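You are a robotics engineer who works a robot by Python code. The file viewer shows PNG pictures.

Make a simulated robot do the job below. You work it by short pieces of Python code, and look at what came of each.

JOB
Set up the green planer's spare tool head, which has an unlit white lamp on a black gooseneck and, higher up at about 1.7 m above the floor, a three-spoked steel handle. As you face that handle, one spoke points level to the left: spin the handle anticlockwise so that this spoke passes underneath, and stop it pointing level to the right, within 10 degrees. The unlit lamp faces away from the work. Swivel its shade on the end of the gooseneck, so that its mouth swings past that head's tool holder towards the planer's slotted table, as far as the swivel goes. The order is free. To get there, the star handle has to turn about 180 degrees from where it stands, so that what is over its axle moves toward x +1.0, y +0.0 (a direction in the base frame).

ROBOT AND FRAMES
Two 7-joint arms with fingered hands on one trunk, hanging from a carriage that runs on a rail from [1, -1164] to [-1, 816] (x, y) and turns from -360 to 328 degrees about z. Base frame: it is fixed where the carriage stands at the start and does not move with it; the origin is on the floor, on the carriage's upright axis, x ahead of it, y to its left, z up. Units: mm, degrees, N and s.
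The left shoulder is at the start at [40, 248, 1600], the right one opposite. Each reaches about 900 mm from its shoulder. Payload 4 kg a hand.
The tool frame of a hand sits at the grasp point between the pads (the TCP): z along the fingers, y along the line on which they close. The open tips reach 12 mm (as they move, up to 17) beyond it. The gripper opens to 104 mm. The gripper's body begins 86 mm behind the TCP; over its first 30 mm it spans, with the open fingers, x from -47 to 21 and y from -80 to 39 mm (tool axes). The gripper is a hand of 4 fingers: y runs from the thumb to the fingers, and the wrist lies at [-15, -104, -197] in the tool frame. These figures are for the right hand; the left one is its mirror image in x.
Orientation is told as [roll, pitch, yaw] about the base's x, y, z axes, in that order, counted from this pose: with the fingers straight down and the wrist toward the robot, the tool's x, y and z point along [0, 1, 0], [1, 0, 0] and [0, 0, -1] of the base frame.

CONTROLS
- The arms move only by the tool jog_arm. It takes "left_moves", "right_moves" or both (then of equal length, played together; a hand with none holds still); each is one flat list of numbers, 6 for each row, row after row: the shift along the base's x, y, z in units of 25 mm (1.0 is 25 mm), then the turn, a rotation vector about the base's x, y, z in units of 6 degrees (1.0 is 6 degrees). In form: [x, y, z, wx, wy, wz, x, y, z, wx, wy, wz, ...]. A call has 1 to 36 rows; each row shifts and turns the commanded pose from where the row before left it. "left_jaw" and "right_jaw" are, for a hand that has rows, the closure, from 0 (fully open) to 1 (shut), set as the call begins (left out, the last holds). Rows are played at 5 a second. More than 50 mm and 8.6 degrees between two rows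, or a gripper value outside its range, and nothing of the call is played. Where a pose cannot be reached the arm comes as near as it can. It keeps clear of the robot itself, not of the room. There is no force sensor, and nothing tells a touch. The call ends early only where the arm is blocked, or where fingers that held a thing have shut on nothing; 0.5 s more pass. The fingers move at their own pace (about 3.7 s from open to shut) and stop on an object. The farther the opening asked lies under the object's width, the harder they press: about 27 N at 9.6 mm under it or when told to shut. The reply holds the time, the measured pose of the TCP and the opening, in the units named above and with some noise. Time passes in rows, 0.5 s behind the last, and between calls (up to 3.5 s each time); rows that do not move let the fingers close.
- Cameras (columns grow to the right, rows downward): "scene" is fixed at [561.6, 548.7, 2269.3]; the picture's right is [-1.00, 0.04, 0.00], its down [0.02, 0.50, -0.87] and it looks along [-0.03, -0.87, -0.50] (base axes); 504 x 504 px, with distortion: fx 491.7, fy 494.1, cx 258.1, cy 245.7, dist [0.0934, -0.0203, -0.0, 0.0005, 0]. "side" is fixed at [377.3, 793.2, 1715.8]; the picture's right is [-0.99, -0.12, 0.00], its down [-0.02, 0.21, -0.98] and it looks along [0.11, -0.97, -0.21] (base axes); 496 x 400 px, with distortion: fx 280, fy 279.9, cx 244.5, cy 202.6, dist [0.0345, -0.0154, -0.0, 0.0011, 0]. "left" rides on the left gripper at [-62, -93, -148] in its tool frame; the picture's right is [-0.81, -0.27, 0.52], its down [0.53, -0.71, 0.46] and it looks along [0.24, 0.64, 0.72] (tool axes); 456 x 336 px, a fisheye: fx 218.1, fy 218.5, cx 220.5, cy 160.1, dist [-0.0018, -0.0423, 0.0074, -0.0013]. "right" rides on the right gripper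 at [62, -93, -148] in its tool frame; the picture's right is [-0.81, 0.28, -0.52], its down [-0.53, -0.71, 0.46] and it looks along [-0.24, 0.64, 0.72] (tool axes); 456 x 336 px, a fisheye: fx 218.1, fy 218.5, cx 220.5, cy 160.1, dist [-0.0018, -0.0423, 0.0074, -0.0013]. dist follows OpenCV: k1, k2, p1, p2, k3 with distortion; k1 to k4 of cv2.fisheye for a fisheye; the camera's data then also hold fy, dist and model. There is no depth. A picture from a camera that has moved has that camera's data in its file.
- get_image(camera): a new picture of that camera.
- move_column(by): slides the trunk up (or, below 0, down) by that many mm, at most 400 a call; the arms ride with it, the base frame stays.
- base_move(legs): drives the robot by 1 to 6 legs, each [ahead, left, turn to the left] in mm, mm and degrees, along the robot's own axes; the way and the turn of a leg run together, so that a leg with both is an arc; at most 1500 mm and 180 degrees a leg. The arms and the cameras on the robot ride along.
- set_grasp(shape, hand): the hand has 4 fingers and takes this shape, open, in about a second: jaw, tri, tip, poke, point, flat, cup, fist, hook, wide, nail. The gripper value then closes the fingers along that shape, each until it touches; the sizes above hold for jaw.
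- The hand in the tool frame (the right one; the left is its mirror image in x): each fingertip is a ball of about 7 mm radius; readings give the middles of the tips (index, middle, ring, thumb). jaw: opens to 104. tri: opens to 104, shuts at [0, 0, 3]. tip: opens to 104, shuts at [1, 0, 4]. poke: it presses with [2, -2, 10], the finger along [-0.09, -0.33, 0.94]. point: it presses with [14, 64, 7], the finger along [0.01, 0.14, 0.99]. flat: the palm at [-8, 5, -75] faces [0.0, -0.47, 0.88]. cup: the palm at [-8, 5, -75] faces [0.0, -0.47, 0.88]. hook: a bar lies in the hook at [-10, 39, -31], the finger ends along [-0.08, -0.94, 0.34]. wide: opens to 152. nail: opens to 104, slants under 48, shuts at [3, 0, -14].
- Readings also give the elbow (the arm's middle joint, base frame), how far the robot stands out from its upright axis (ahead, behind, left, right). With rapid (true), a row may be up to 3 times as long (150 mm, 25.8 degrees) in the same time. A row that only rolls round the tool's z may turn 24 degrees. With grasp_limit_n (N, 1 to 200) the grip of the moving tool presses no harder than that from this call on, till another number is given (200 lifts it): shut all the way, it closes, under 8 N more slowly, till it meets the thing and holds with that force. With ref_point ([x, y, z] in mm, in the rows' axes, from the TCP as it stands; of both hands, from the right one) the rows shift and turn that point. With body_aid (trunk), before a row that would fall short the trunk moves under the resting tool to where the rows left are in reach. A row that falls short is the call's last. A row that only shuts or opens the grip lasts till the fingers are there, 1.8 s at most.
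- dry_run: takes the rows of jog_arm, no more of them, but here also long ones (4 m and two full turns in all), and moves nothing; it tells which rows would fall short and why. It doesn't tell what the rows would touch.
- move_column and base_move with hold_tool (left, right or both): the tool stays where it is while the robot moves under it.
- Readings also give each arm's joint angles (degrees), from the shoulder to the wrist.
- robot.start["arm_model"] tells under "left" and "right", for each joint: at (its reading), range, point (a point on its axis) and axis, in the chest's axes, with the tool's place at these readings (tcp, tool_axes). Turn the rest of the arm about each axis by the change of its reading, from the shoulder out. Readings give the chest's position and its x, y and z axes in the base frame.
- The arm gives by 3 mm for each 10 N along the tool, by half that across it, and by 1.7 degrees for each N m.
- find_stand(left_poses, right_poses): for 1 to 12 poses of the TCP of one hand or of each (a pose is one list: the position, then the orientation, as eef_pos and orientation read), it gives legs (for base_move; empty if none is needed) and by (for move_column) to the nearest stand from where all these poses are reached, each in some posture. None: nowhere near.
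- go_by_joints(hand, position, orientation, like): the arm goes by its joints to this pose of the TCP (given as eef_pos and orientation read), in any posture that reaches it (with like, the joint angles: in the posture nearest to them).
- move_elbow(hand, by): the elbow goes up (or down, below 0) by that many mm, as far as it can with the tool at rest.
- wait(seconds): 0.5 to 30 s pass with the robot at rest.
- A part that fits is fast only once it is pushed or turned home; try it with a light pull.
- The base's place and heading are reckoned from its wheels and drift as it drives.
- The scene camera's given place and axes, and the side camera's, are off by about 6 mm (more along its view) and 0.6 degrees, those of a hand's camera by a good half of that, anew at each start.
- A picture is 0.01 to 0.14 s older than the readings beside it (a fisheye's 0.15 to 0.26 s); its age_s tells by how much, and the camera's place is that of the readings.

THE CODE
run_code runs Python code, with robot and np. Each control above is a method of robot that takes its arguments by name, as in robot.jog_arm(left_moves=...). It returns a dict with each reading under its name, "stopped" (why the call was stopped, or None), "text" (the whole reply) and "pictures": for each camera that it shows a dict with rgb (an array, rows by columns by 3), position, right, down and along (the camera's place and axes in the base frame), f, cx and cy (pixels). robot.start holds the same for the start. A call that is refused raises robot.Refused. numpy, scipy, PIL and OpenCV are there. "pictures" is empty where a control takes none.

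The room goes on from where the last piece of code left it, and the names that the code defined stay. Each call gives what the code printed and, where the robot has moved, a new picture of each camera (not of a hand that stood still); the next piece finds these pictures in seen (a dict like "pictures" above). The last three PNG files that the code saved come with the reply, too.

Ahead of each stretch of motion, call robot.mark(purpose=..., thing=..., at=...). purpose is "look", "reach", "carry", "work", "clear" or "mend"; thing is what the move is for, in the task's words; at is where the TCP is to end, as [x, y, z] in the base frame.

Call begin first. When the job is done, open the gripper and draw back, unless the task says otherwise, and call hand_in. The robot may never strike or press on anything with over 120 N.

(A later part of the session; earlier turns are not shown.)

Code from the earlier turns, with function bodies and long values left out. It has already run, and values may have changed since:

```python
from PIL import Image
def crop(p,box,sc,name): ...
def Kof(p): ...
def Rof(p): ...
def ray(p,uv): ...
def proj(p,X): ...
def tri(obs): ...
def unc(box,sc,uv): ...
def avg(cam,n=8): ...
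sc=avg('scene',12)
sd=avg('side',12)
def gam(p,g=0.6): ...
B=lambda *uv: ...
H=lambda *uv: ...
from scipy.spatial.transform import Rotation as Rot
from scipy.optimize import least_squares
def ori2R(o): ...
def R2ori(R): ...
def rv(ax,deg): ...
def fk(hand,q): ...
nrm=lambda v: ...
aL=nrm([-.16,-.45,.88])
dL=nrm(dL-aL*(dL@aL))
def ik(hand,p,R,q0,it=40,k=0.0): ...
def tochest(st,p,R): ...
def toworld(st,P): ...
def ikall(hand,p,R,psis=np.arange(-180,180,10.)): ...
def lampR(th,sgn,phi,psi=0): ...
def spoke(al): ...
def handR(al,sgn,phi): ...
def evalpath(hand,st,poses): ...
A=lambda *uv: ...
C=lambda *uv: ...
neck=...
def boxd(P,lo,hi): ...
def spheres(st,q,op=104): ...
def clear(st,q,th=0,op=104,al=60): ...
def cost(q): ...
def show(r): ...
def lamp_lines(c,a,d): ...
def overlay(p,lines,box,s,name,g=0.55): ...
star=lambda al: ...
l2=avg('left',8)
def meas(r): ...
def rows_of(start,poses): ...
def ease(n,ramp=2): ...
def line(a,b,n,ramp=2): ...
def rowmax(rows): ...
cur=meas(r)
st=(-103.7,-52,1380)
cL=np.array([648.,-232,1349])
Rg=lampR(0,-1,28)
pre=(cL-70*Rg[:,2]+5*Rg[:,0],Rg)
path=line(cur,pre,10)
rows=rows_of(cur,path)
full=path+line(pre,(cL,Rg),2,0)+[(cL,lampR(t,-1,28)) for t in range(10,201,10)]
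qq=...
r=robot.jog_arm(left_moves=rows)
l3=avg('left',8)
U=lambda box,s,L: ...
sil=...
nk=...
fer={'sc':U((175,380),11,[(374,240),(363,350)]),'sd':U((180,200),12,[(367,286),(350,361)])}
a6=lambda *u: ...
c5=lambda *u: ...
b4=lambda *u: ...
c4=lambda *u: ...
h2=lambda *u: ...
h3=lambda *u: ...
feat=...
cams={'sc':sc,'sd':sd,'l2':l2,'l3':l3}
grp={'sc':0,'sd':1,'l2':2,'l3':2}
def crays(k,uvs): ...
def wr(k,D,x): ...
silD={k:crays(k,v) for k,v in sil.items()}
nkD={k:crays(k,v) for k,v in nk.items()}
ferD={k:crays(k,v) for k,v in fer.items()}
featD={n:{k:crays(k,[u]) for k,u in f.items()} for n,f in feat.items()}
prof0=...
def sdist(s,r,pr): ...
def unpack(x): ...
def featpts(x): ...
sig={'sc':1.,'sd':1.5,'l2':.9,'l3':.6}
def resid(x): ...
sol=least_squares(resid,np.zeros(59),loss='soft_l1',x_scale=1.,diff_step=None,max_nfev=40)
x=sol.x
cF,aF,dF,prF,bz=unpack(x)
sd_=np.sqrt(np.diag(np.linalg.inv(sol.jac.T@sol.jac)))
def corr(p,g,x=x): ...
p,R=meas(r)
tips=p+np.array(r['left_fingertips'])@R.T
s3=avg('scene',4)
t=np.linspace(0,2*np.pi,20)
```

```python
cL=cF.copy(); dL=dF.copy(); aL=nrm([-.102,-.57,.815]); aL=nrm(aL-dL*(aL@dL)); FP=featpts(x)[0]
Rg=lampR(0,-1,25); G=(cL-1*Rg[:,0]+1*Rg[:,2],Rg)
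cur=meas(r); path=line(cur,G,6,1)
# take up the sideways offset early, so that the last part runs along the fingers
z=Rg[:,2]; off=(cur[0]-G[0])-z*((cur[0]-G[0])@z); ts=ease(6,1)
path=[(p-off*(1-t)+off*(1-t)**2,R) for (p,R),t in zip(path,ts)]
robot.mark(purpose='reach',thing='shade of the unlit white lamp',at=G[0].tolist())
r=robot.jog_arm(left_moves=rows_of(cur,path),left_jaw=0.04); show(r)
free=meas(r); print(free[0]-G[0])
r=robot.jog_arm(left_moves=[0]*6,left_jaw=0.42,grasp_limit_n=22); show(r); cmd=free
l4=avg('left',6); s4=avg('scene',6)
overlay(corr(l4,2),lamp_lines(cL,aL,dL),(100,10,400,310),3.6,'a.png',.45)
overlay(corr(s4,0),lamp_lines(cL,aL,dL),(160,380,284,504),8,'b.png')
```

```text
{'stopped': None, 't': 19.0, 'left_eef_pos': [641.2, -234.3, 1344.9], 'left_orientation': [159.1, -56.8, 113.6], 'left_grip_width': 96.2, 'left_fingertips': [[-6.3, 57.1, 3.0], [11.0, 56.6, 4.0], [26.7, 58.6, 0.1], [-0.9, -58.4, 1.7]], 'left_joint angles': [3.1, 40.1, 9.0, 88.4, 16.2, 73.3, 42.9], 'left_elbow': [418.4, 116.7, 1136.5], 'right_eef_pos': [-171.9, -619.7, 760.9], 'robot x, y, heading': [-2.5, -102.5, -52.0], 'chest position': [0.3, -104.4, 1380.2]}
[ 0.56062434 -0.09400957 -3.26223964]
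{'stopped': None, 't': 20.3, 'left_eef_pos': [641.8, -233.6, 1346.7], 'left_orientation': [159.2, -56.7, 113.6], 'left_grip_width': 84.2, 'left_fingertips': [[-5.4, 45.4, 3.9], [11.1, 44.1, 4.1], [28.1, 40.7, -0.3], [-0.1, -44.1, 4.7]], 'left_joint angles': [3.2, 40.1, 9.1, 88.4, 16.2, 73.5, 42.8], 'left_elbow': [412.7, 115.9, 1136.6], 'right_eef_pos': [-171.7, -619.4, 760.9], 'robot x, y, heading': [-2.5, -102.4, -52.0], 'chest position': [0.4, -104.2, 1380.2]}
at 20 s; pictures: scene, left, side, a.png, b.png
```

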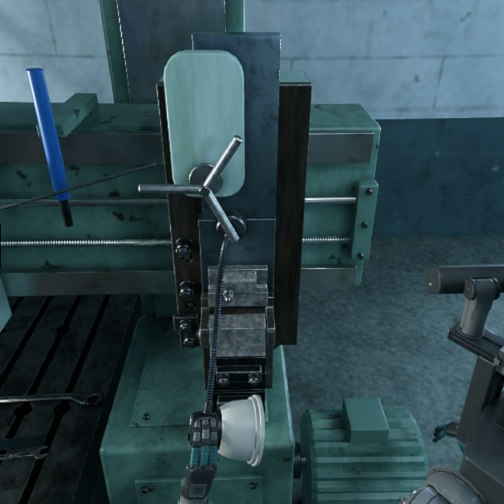

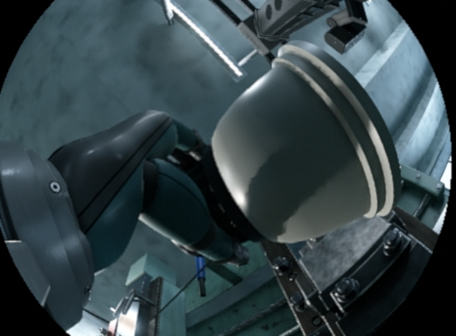

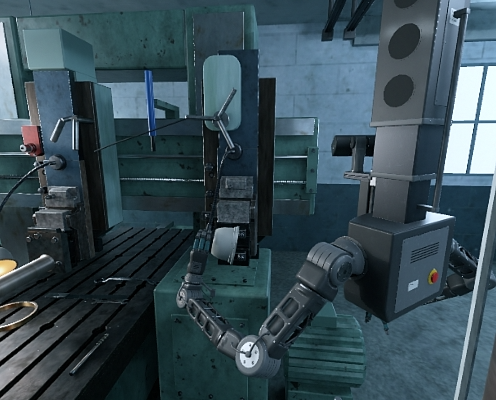

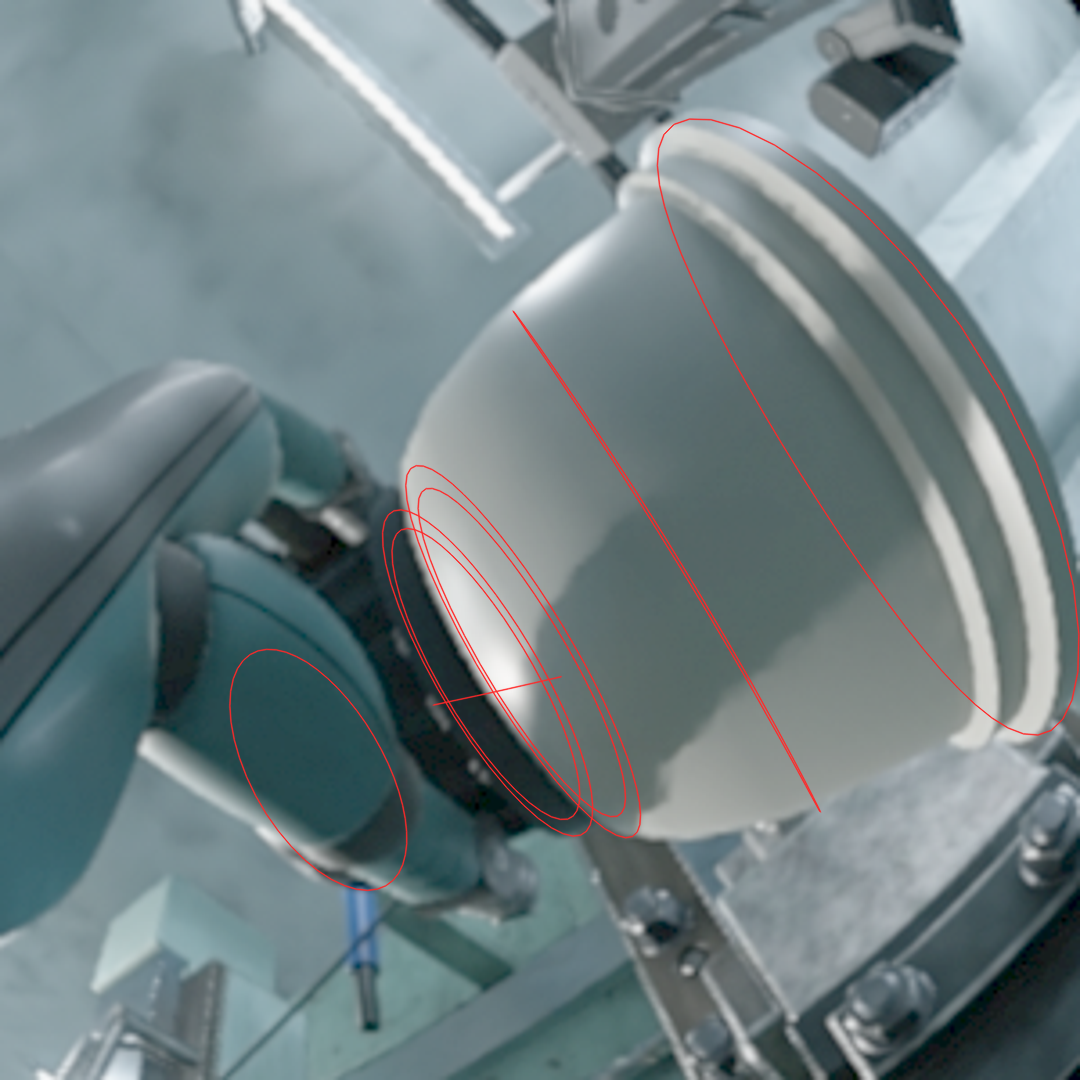

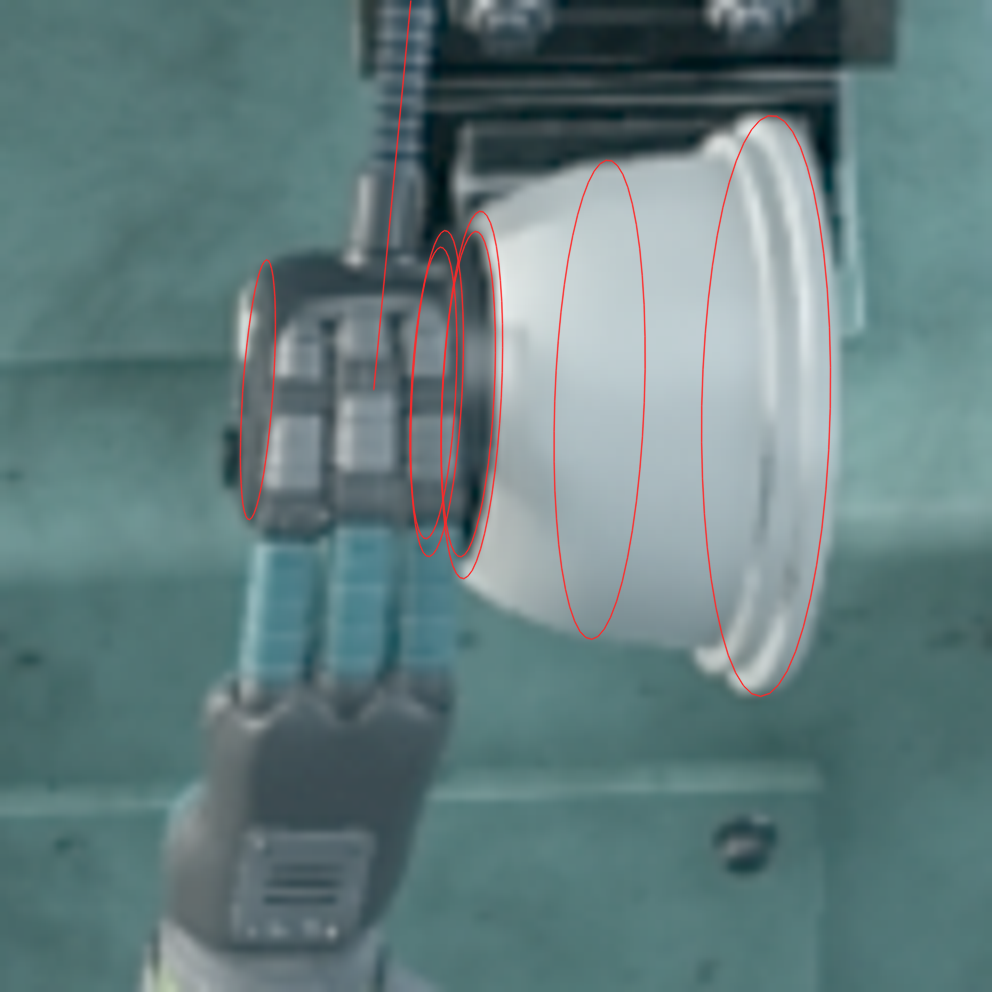

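```python
def LP(th): 
    Q=rv(aL,th); return (cL+Q@(G[0]-cL),Q@G[1])
def lamp_roll(t0,t1,n,ramp=1):
    path=[LP(t0+(t1-t0)*t) for t in ease(n,ramp)]; rows=rows_of(LP(t0),path); print(rowmax(rows))
    r=robot.jog_arm(left_moves=rows); show(r); p,R=meas(r)
    w=np.degrees(Rot.from_matrix(R@LP(t1)[1].T).as_rotvec()); print('dev',(p-LP(t1)[0]).round(1),w.round(2),'about axis',round(w@aL,2)); return r
def lamp_look(th):
    l=avg('left',4); s=avg('scene',4); d=rv(aL,th)@dL
    overlay(corr(l,2),lamp_lines(cL,aL,d),(100,10,420,310),3.2,'a.png',.45)
    overlay(corr(s,0),lamp_lines(cL,aL,d),(130,350,284,504),6.5,'b.png'); return l,s
robot.mark(purpose='work',thing='shade of the unlit white lamp',at=cL.tolist())
r=lamp_roll(0,50,7); l5,s5=lamp_look(50)
```

```text
(np.float64(0.2), np.float64(8.3))
{'stopped': None, 't': 22.2, 'left_eef_pos': [644.2, -233.2, 1348.3], 'left_orientation': [141.3, -32.1, 167.6], 'left_grip_width': 81.6, 'left_fingertips': [[-4.0, 44.2, 3.7], [11.0, 41.0, 4.5], [27.0, 39.2, 0.3], [0.4, -45.0, 5.0]], 'left_joint angles': [4.2, 33.2, 17.0, 89.5, -1.9, 76.4, 5.5], 'left_elbow': [394.5, 95.7, 1119.8], 'right_eef_pos': [-171.8, -619.5, 761.3], 'robot x, y, heading': [-2.5, -102.5, -52.0], 'chest position': [0.4, -103.5, 1379.9]}
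dev [2.8 1.4 0.3] [-0.76  0.57 -1.1 ] about axis -1.14
at 22 s; pictures: scene, left, side, a.png, b.png
```

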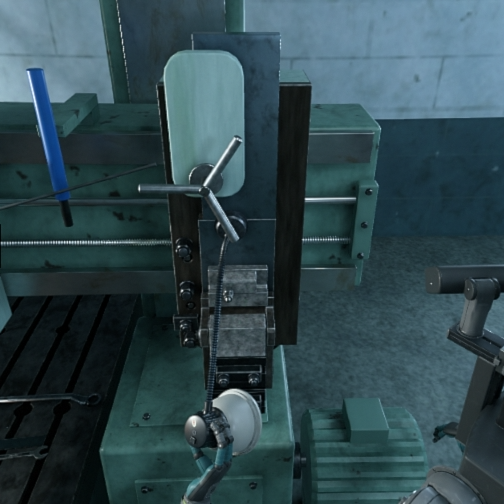

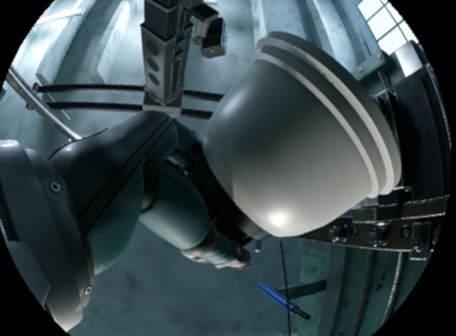

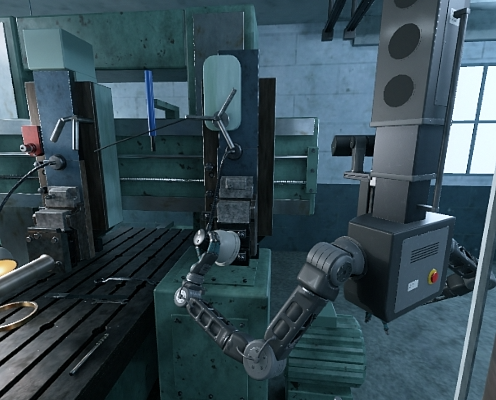

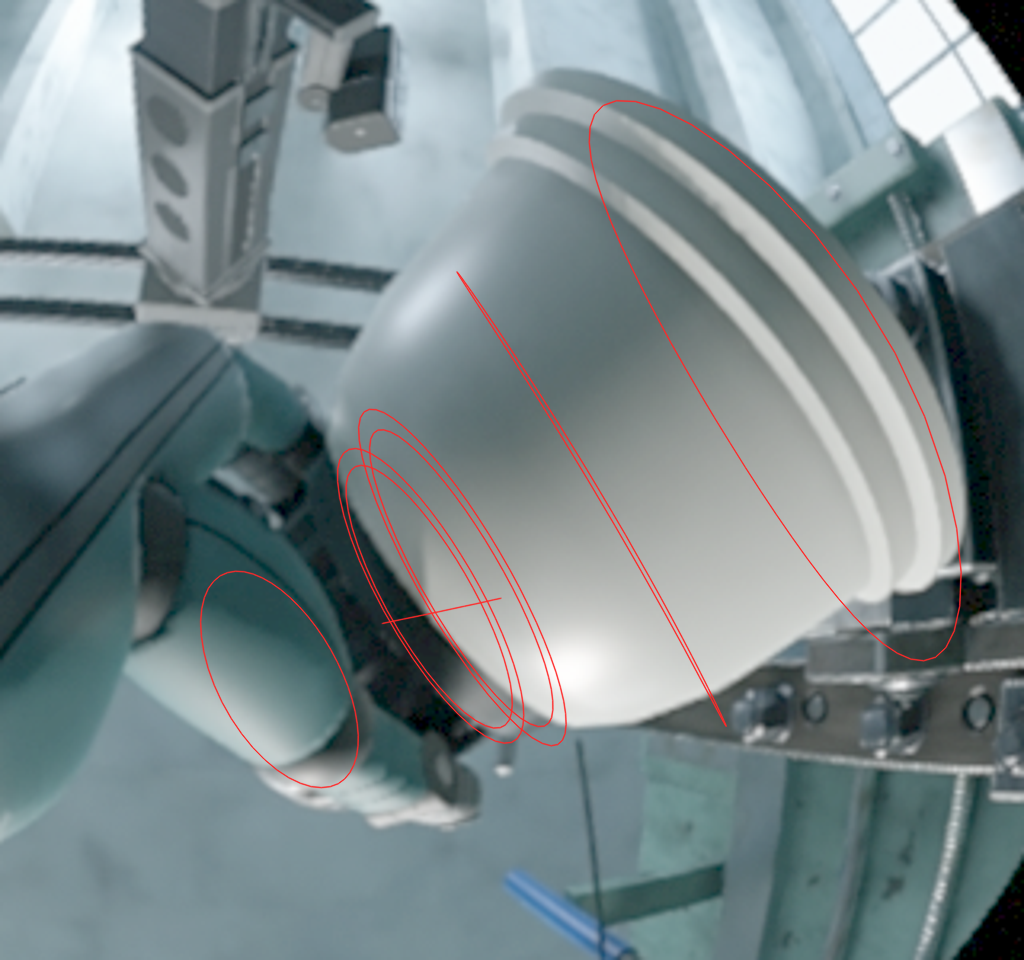

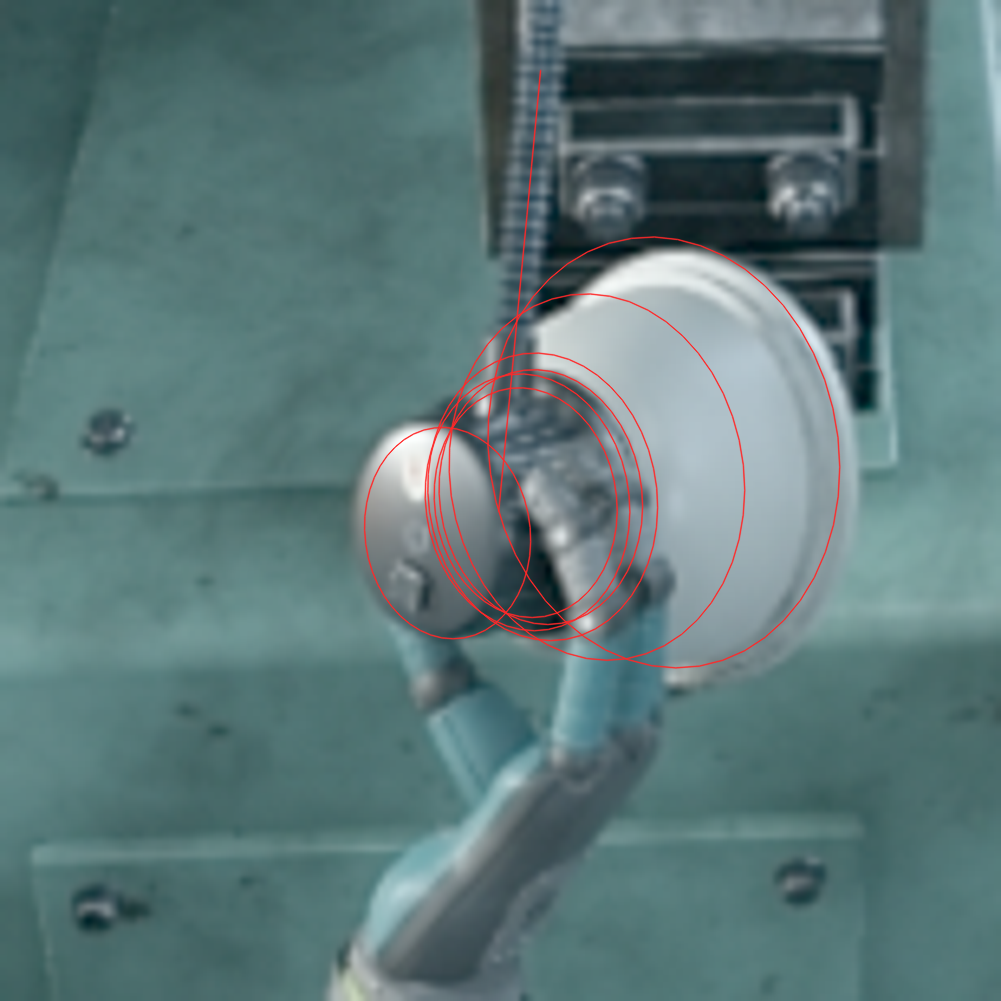

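```python
def fit_lamp(obs,th0):
    RS=[(p['position'],np.array([ray(p,u)[1] for u in uvs]),sg) for p,uvs,sg in obs]
    def f(y):
        c=cL+y[2:]; d=rv(aL,y[0])@dL; d=d*np.cos(np.radians(y[1]))+aL*np.sin(np.radians(y[1])); out=[y[2:]/2]
        for o,D,sg in RS:
            P=o+D[:,None]*(np.linalg.norm(cL-o)+np.arange(-130,150,2.))[None,:,None]-c
            s=P@d; rr=np.linalg.norm(P-s[...,None]*d,axis=-1); out.append(sdist(s,rr,prF).min(1)/sg)
        return np.concatenate(out)
    s=least_squares(f,[th0,0,0,0,0.],loss='soft_l1'); return s.x.round(1),round(s.cost,1)
print(fit_lamp([(corr(l4,2),U((100,10),3.6,[(402,470),(440,380),(510,300),(610,220),(620,185),(650,135),(710,110),(800,140),(910,240),(1000,370),(1060,510),(1075,680),(1030,740),(900,760),(800,805),(690,838)]),.6)],0))
print(fit_lamp([(corr(l5,2),U((100,10),3.2,[(335,400),(360,315),(420,238),(480,175),(505,100),(555,67),(630,80),(740,135),(850,240),(925,360),(965,480),(960,550),(935,585),(830,615),(740,680),(650,720),(570,728)]),.6),(corr(s5,0),U((130,350),6.5,[(600,275),(680,248),(760,272),(825,355),(858,490),(835,600),(770,668),(700,688)]),1.)],40))
```

```text
(array([-0.2,  0.3,  0.6,  1.5,  0.9]), np.float64(4.5))
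(array([41.8, -0.4,  1.9,  1.4, -2.2]), np.float64(11.0))
at 22 s; pictures: none, as the robot has not moved
```

```python
r=lamp_roll(50,112,9); l6,s6=lamp_look(104)
```

```text
(np.float64(0.1), np.float64(7.8))
{'stopped': None, 't': 24.5, 'left_eef_pos': [643.7, -232.9, 1348.6], 'left_orientation': [154.2, -0.2, -144.1], 'left_grip_width': 80.4, 'left_fingertips': [[-4.8, 43.7, 3.3], [12.5, 38.9, 4.2], [28.1, 40.3, 0.9], [-0.3, -47.3, 3.7]], 'left_joint angles': [4.9, 23.9, 25.9, 94.0, -25.9, 73.5, -41.6], 'left_elbow': [368.8, 64.9, 1093.6], 'right_eef_pos': [-172.2, -620.1, 760.6], 'robot x, y, heading': [-2.5, -102.5, -52.0], 'chest position': [0.6, -103.1, 1379.9]}
dev [1.3 1.4 0.3] [-0.11  0.56 -1.53] about axis -1.56
at 25 s; pictures: scene, left, side, a.png, b.png
```

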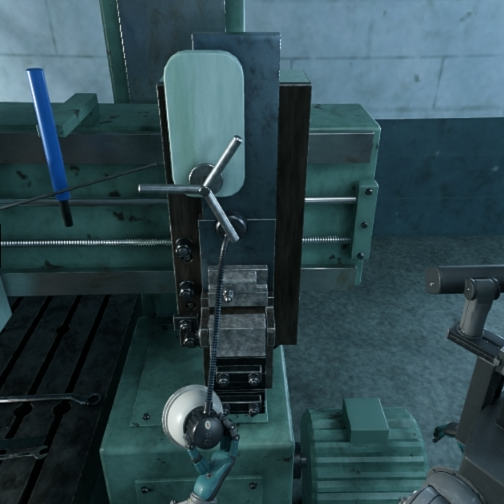

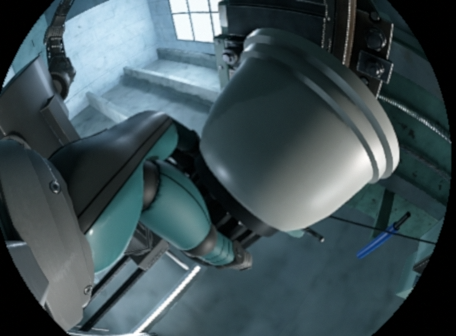

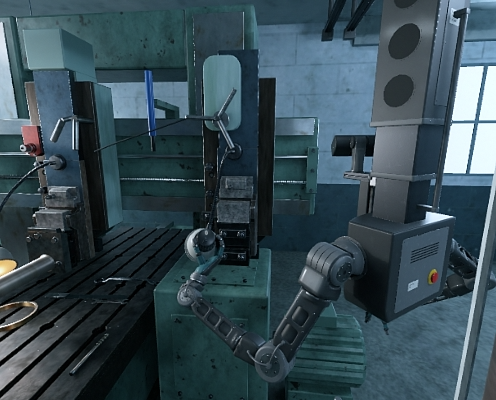

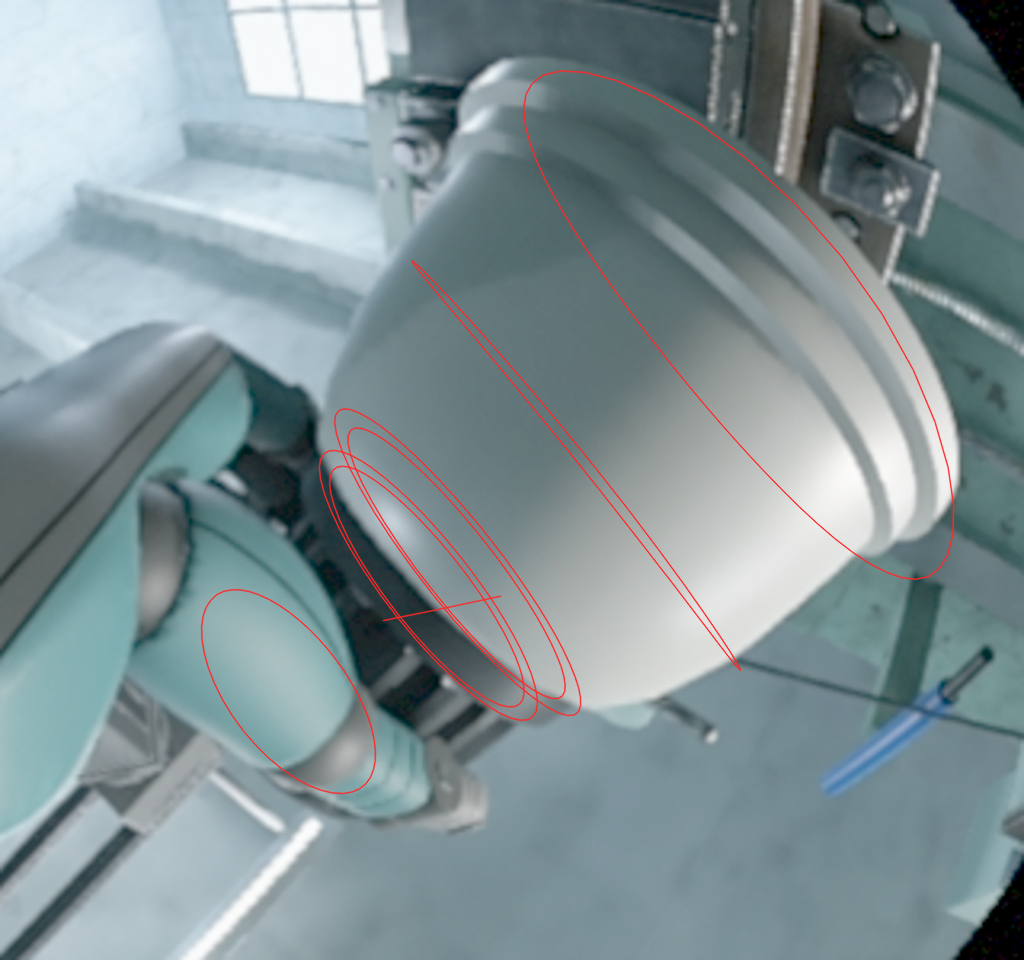

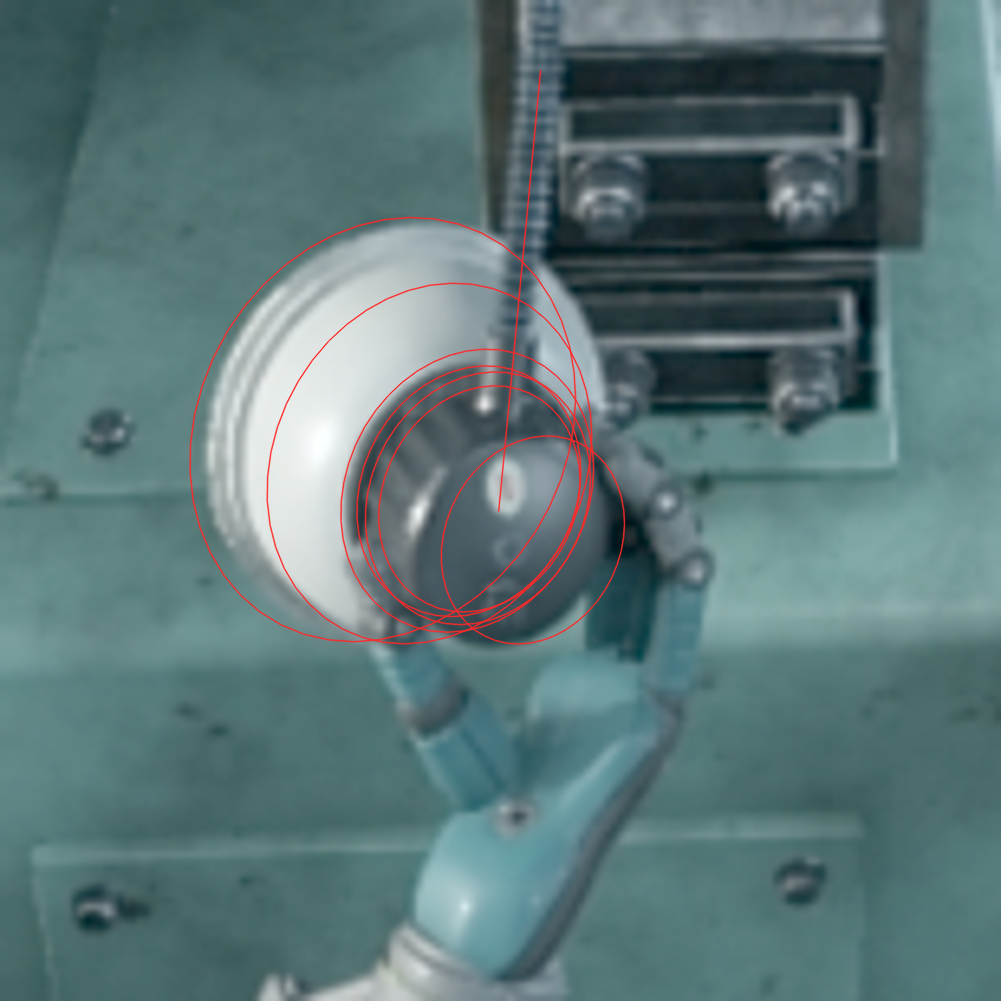

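```python
print(fit_lamp([(corr(l6,2),U((100,10),3.2,[(323,410),(350,325),(400,245),(445,170),(462,95),(515,58),(600,68),(700,113),(810,195),(890,290),(945,390),(958,480),(925,535),(830,585),(740,660),(650,700)]),.6),(corr(s6,0),U((130,350),6.5,[(590,330),(480,228),(420,220),(320,250),(245,325),(205,440),(230,545),(310,620)]),1.)],98))
path=[LP(112+18*t) for t in ease(4,1)]
r=robot.jog_arm(left_moves=rows_of(LP(112),path),grasp_limit_n=27); show(r); p,R=meas(r)
w=np.degrees(Rot.from_matrix(R@LP(130)[1].T).as_rotvec()); print('dev',(p-LP(130)[0]).round(1),w.round(2),round(w@aL,2))
l7,s7=lamp_look(116)
```

```text
(array([97. , -0.7,  5. ,  2.8,  1.2]), np.float64(14.3))
{'stopped': None, 't': 25.9, 'left_eef_pos': [643.8, -232.9, 1348.3], 'left_orientation': [162.8, 6.1, -129.1], 'left_grip_width': 81.0, 'left_fingertips': [[-4.8, 43.7, 3.3], [11.7, 39.9, 3.5], [28.4, 36.9, 0.6], [0.5, -47.1, 4.8]], 'left_joint angles': [5.7, 20.7, 28.1, 95.0, -32.5, 72.1, -55.7], 'left_elbow': [356.4, 51.5, 1085.3], 'right_eef_pos': [-172.1, -620.2, 760.7], 'robot x, y, heading': [-2.5, -102.5, -52.0], 'chest position': [0.6, -103.2, 1379.9]}
dev [ 1.2  1.2 -0.2] [-0.02  0.25 -1.72] -1.54
at 26 s; pictures: scene, left, side, a.png, b.png
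```

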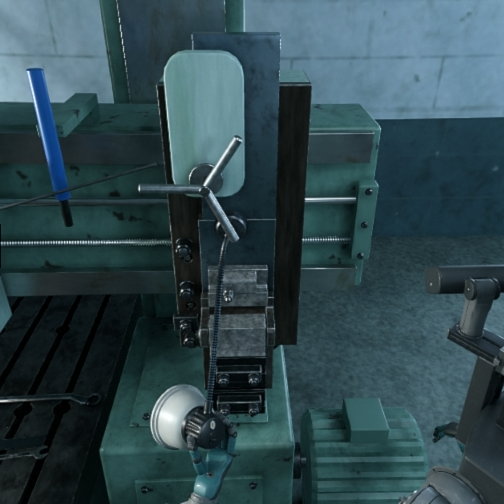

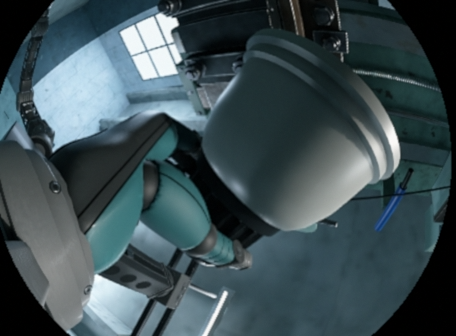

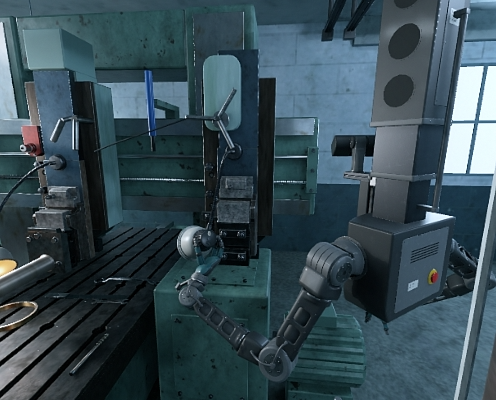

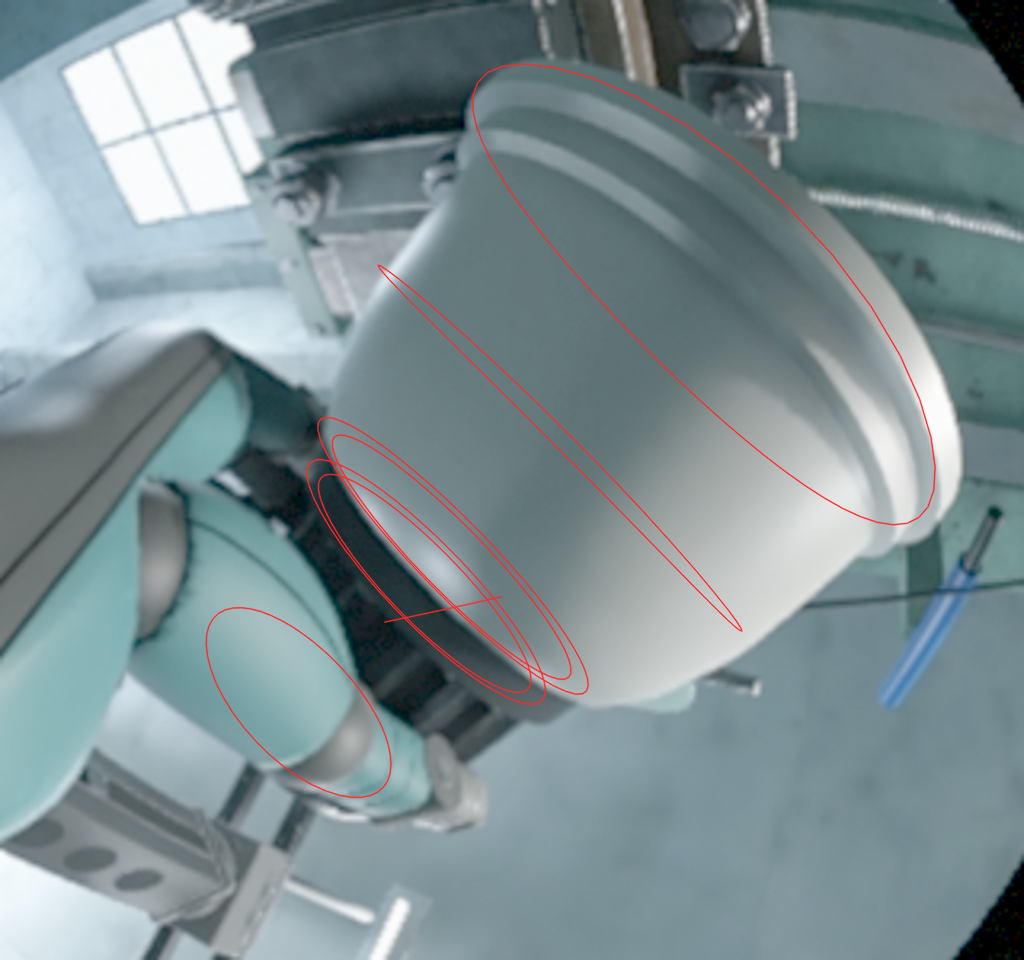

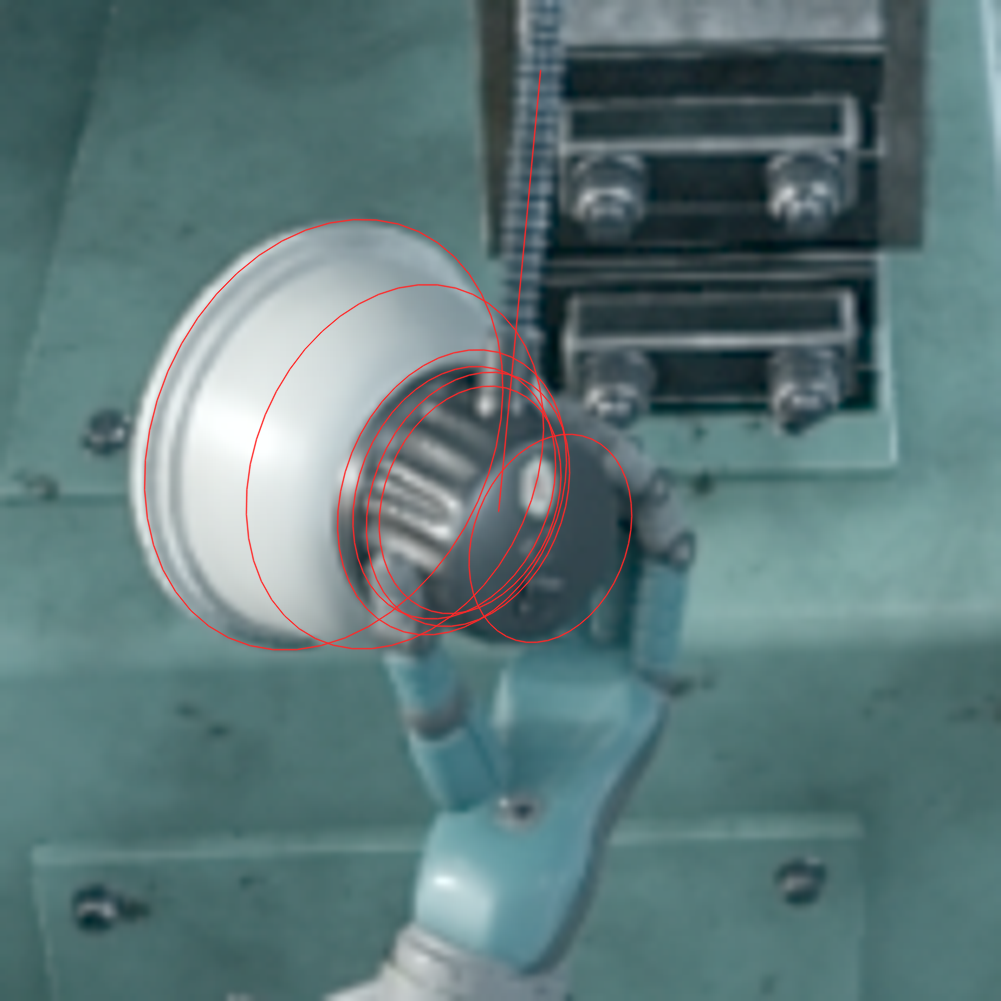

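```python
r=lamp_roll(130,146,3); l8,s8=lamp_look(132)
```

```text
(np.float64(0.2), np.float64(8.0))
{'stopped': None, 't': 27.0, 'left_eef_pos': [640.9, -233.0, 1346.3], 'left_orientation': [170.6, 8.7, -116.6], 'left_grip_width': 80.2, 'left_fingertips': [[-1.8, 45.2, 3.6], [10.9, 37.8, 4.1], [28.9, 39.1, -0.3], [-5.8, -47.6, 5.0]], 'left_joint angles': [6.3, 17.4, 29.9, 96.4, -37.2, 70.7, -67.2], 'left_elbow': [343.0, 37.9, 1078.8], 'right_eef_pos': [-172.7, -618.7, 761.6], 'robot x, y, heading': [-2.5, -102.5, -52.0], 'chest position': [-0.8, -103.9, 1380.6]}
dev [-1.7  0.8 -2.4] [-0.21  1.35 -3.33] about axis -3.46
at 27 s; pictures: scene, left, side, a.png, b.png
```

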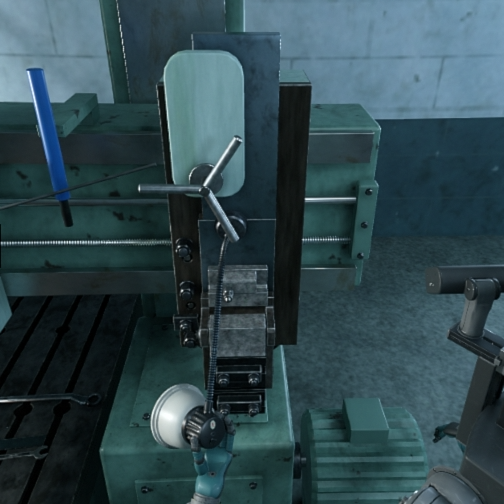

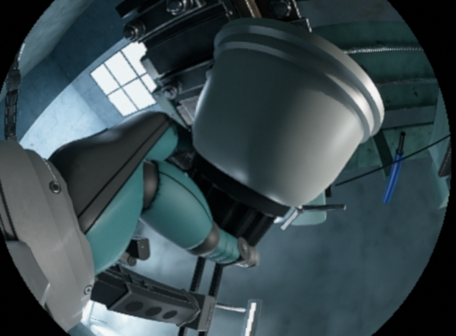

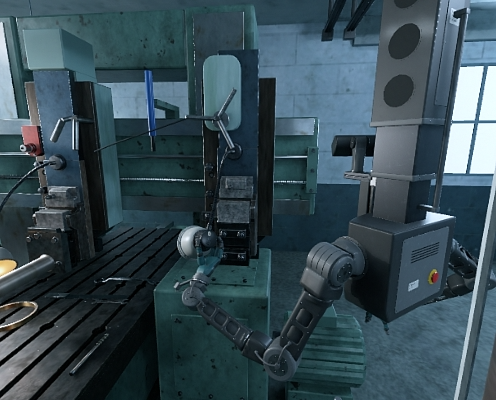

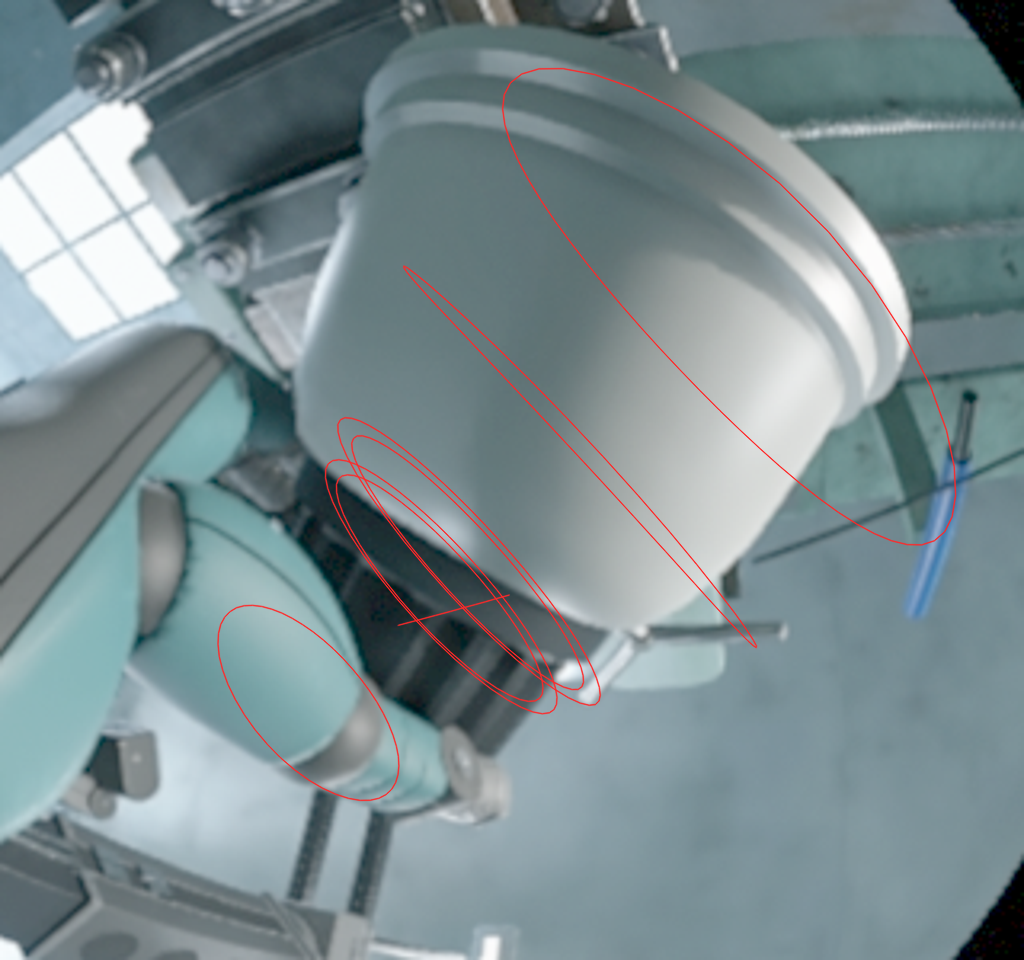

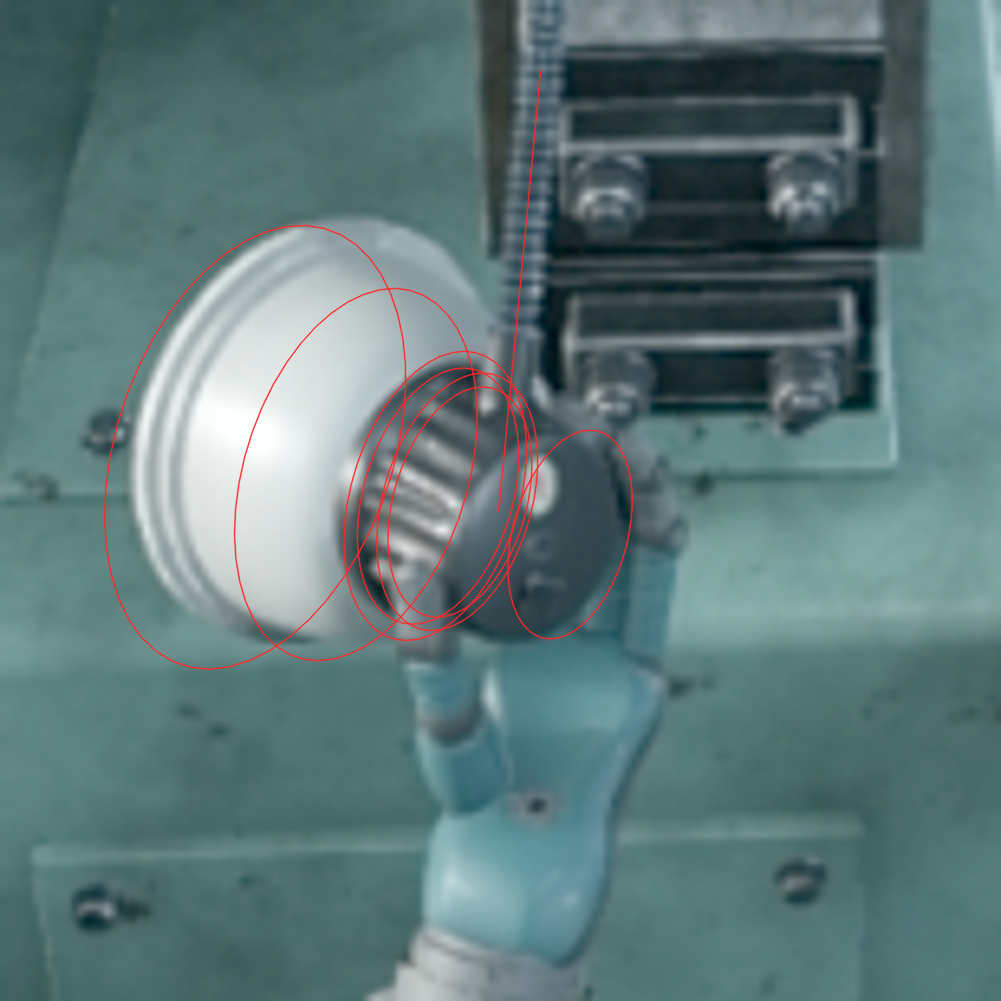

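```python
print(fit_lamp([(corr(l7,2),U((100,10),3.2,[(328,410),(355,330),(405,250),(452,185),(468,110),(525,60),(610,72),(710,120),(810,195),(890,290),(948,395),(960,480),(928,537),(830,585),(740,658),(640,700)]),.6),(corr(s7,0),U((130,350),6.5,[(470,272),(420,230),(360,219),(280,238),(190,322),(130,470),(160,585),(260,650)]),1.)],116))
print(fit_lamp([(corr(l8,2),U((100,10),3.2,[(296,400),(308,310),(340,228),(362,130),(385,62),(480,26),(590,37),(700,85),(800,150),(875,235),(910,320),(895,380),(820,445),(760,540),(700,597),(630,626)]),.6),(corr(s8,0),U((130,350),6.5,[(470,275),(420,232),(350,215),(270,240),(185,322),(130,470),(160,580),(260,642)]),1.)],116))
box=(130,200,280,504)
Image.fromarray(np.hstack([np.array(Image.fromarray(gam(p)).crop(box).resize((450,912),Image.BICUBIC)) for p in (sc,s7,s8)])).save('a.png')
g=lambda p:gam(p).mean(2).astype(np.uint8)
crop(np.dstack([g(sc),g(s8),g(s8)]),(130,200,280,504),3.5,'b.png');crop(np.dstack([g(s7),g(s8),g(s8)]),(130,350,284,504),6.5,'c.png')
```

```text
(array([1.152e+02, 8.000e-01, 4.600e+00, 4.200e+00, 1.000e-01]), np.float64(13.6))
(array([115.3,   1.3,   4.5,   0.8,  -2.4]), np.float64(12.8))
at 27 s; pictures: a.png, b.png, c.png
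```

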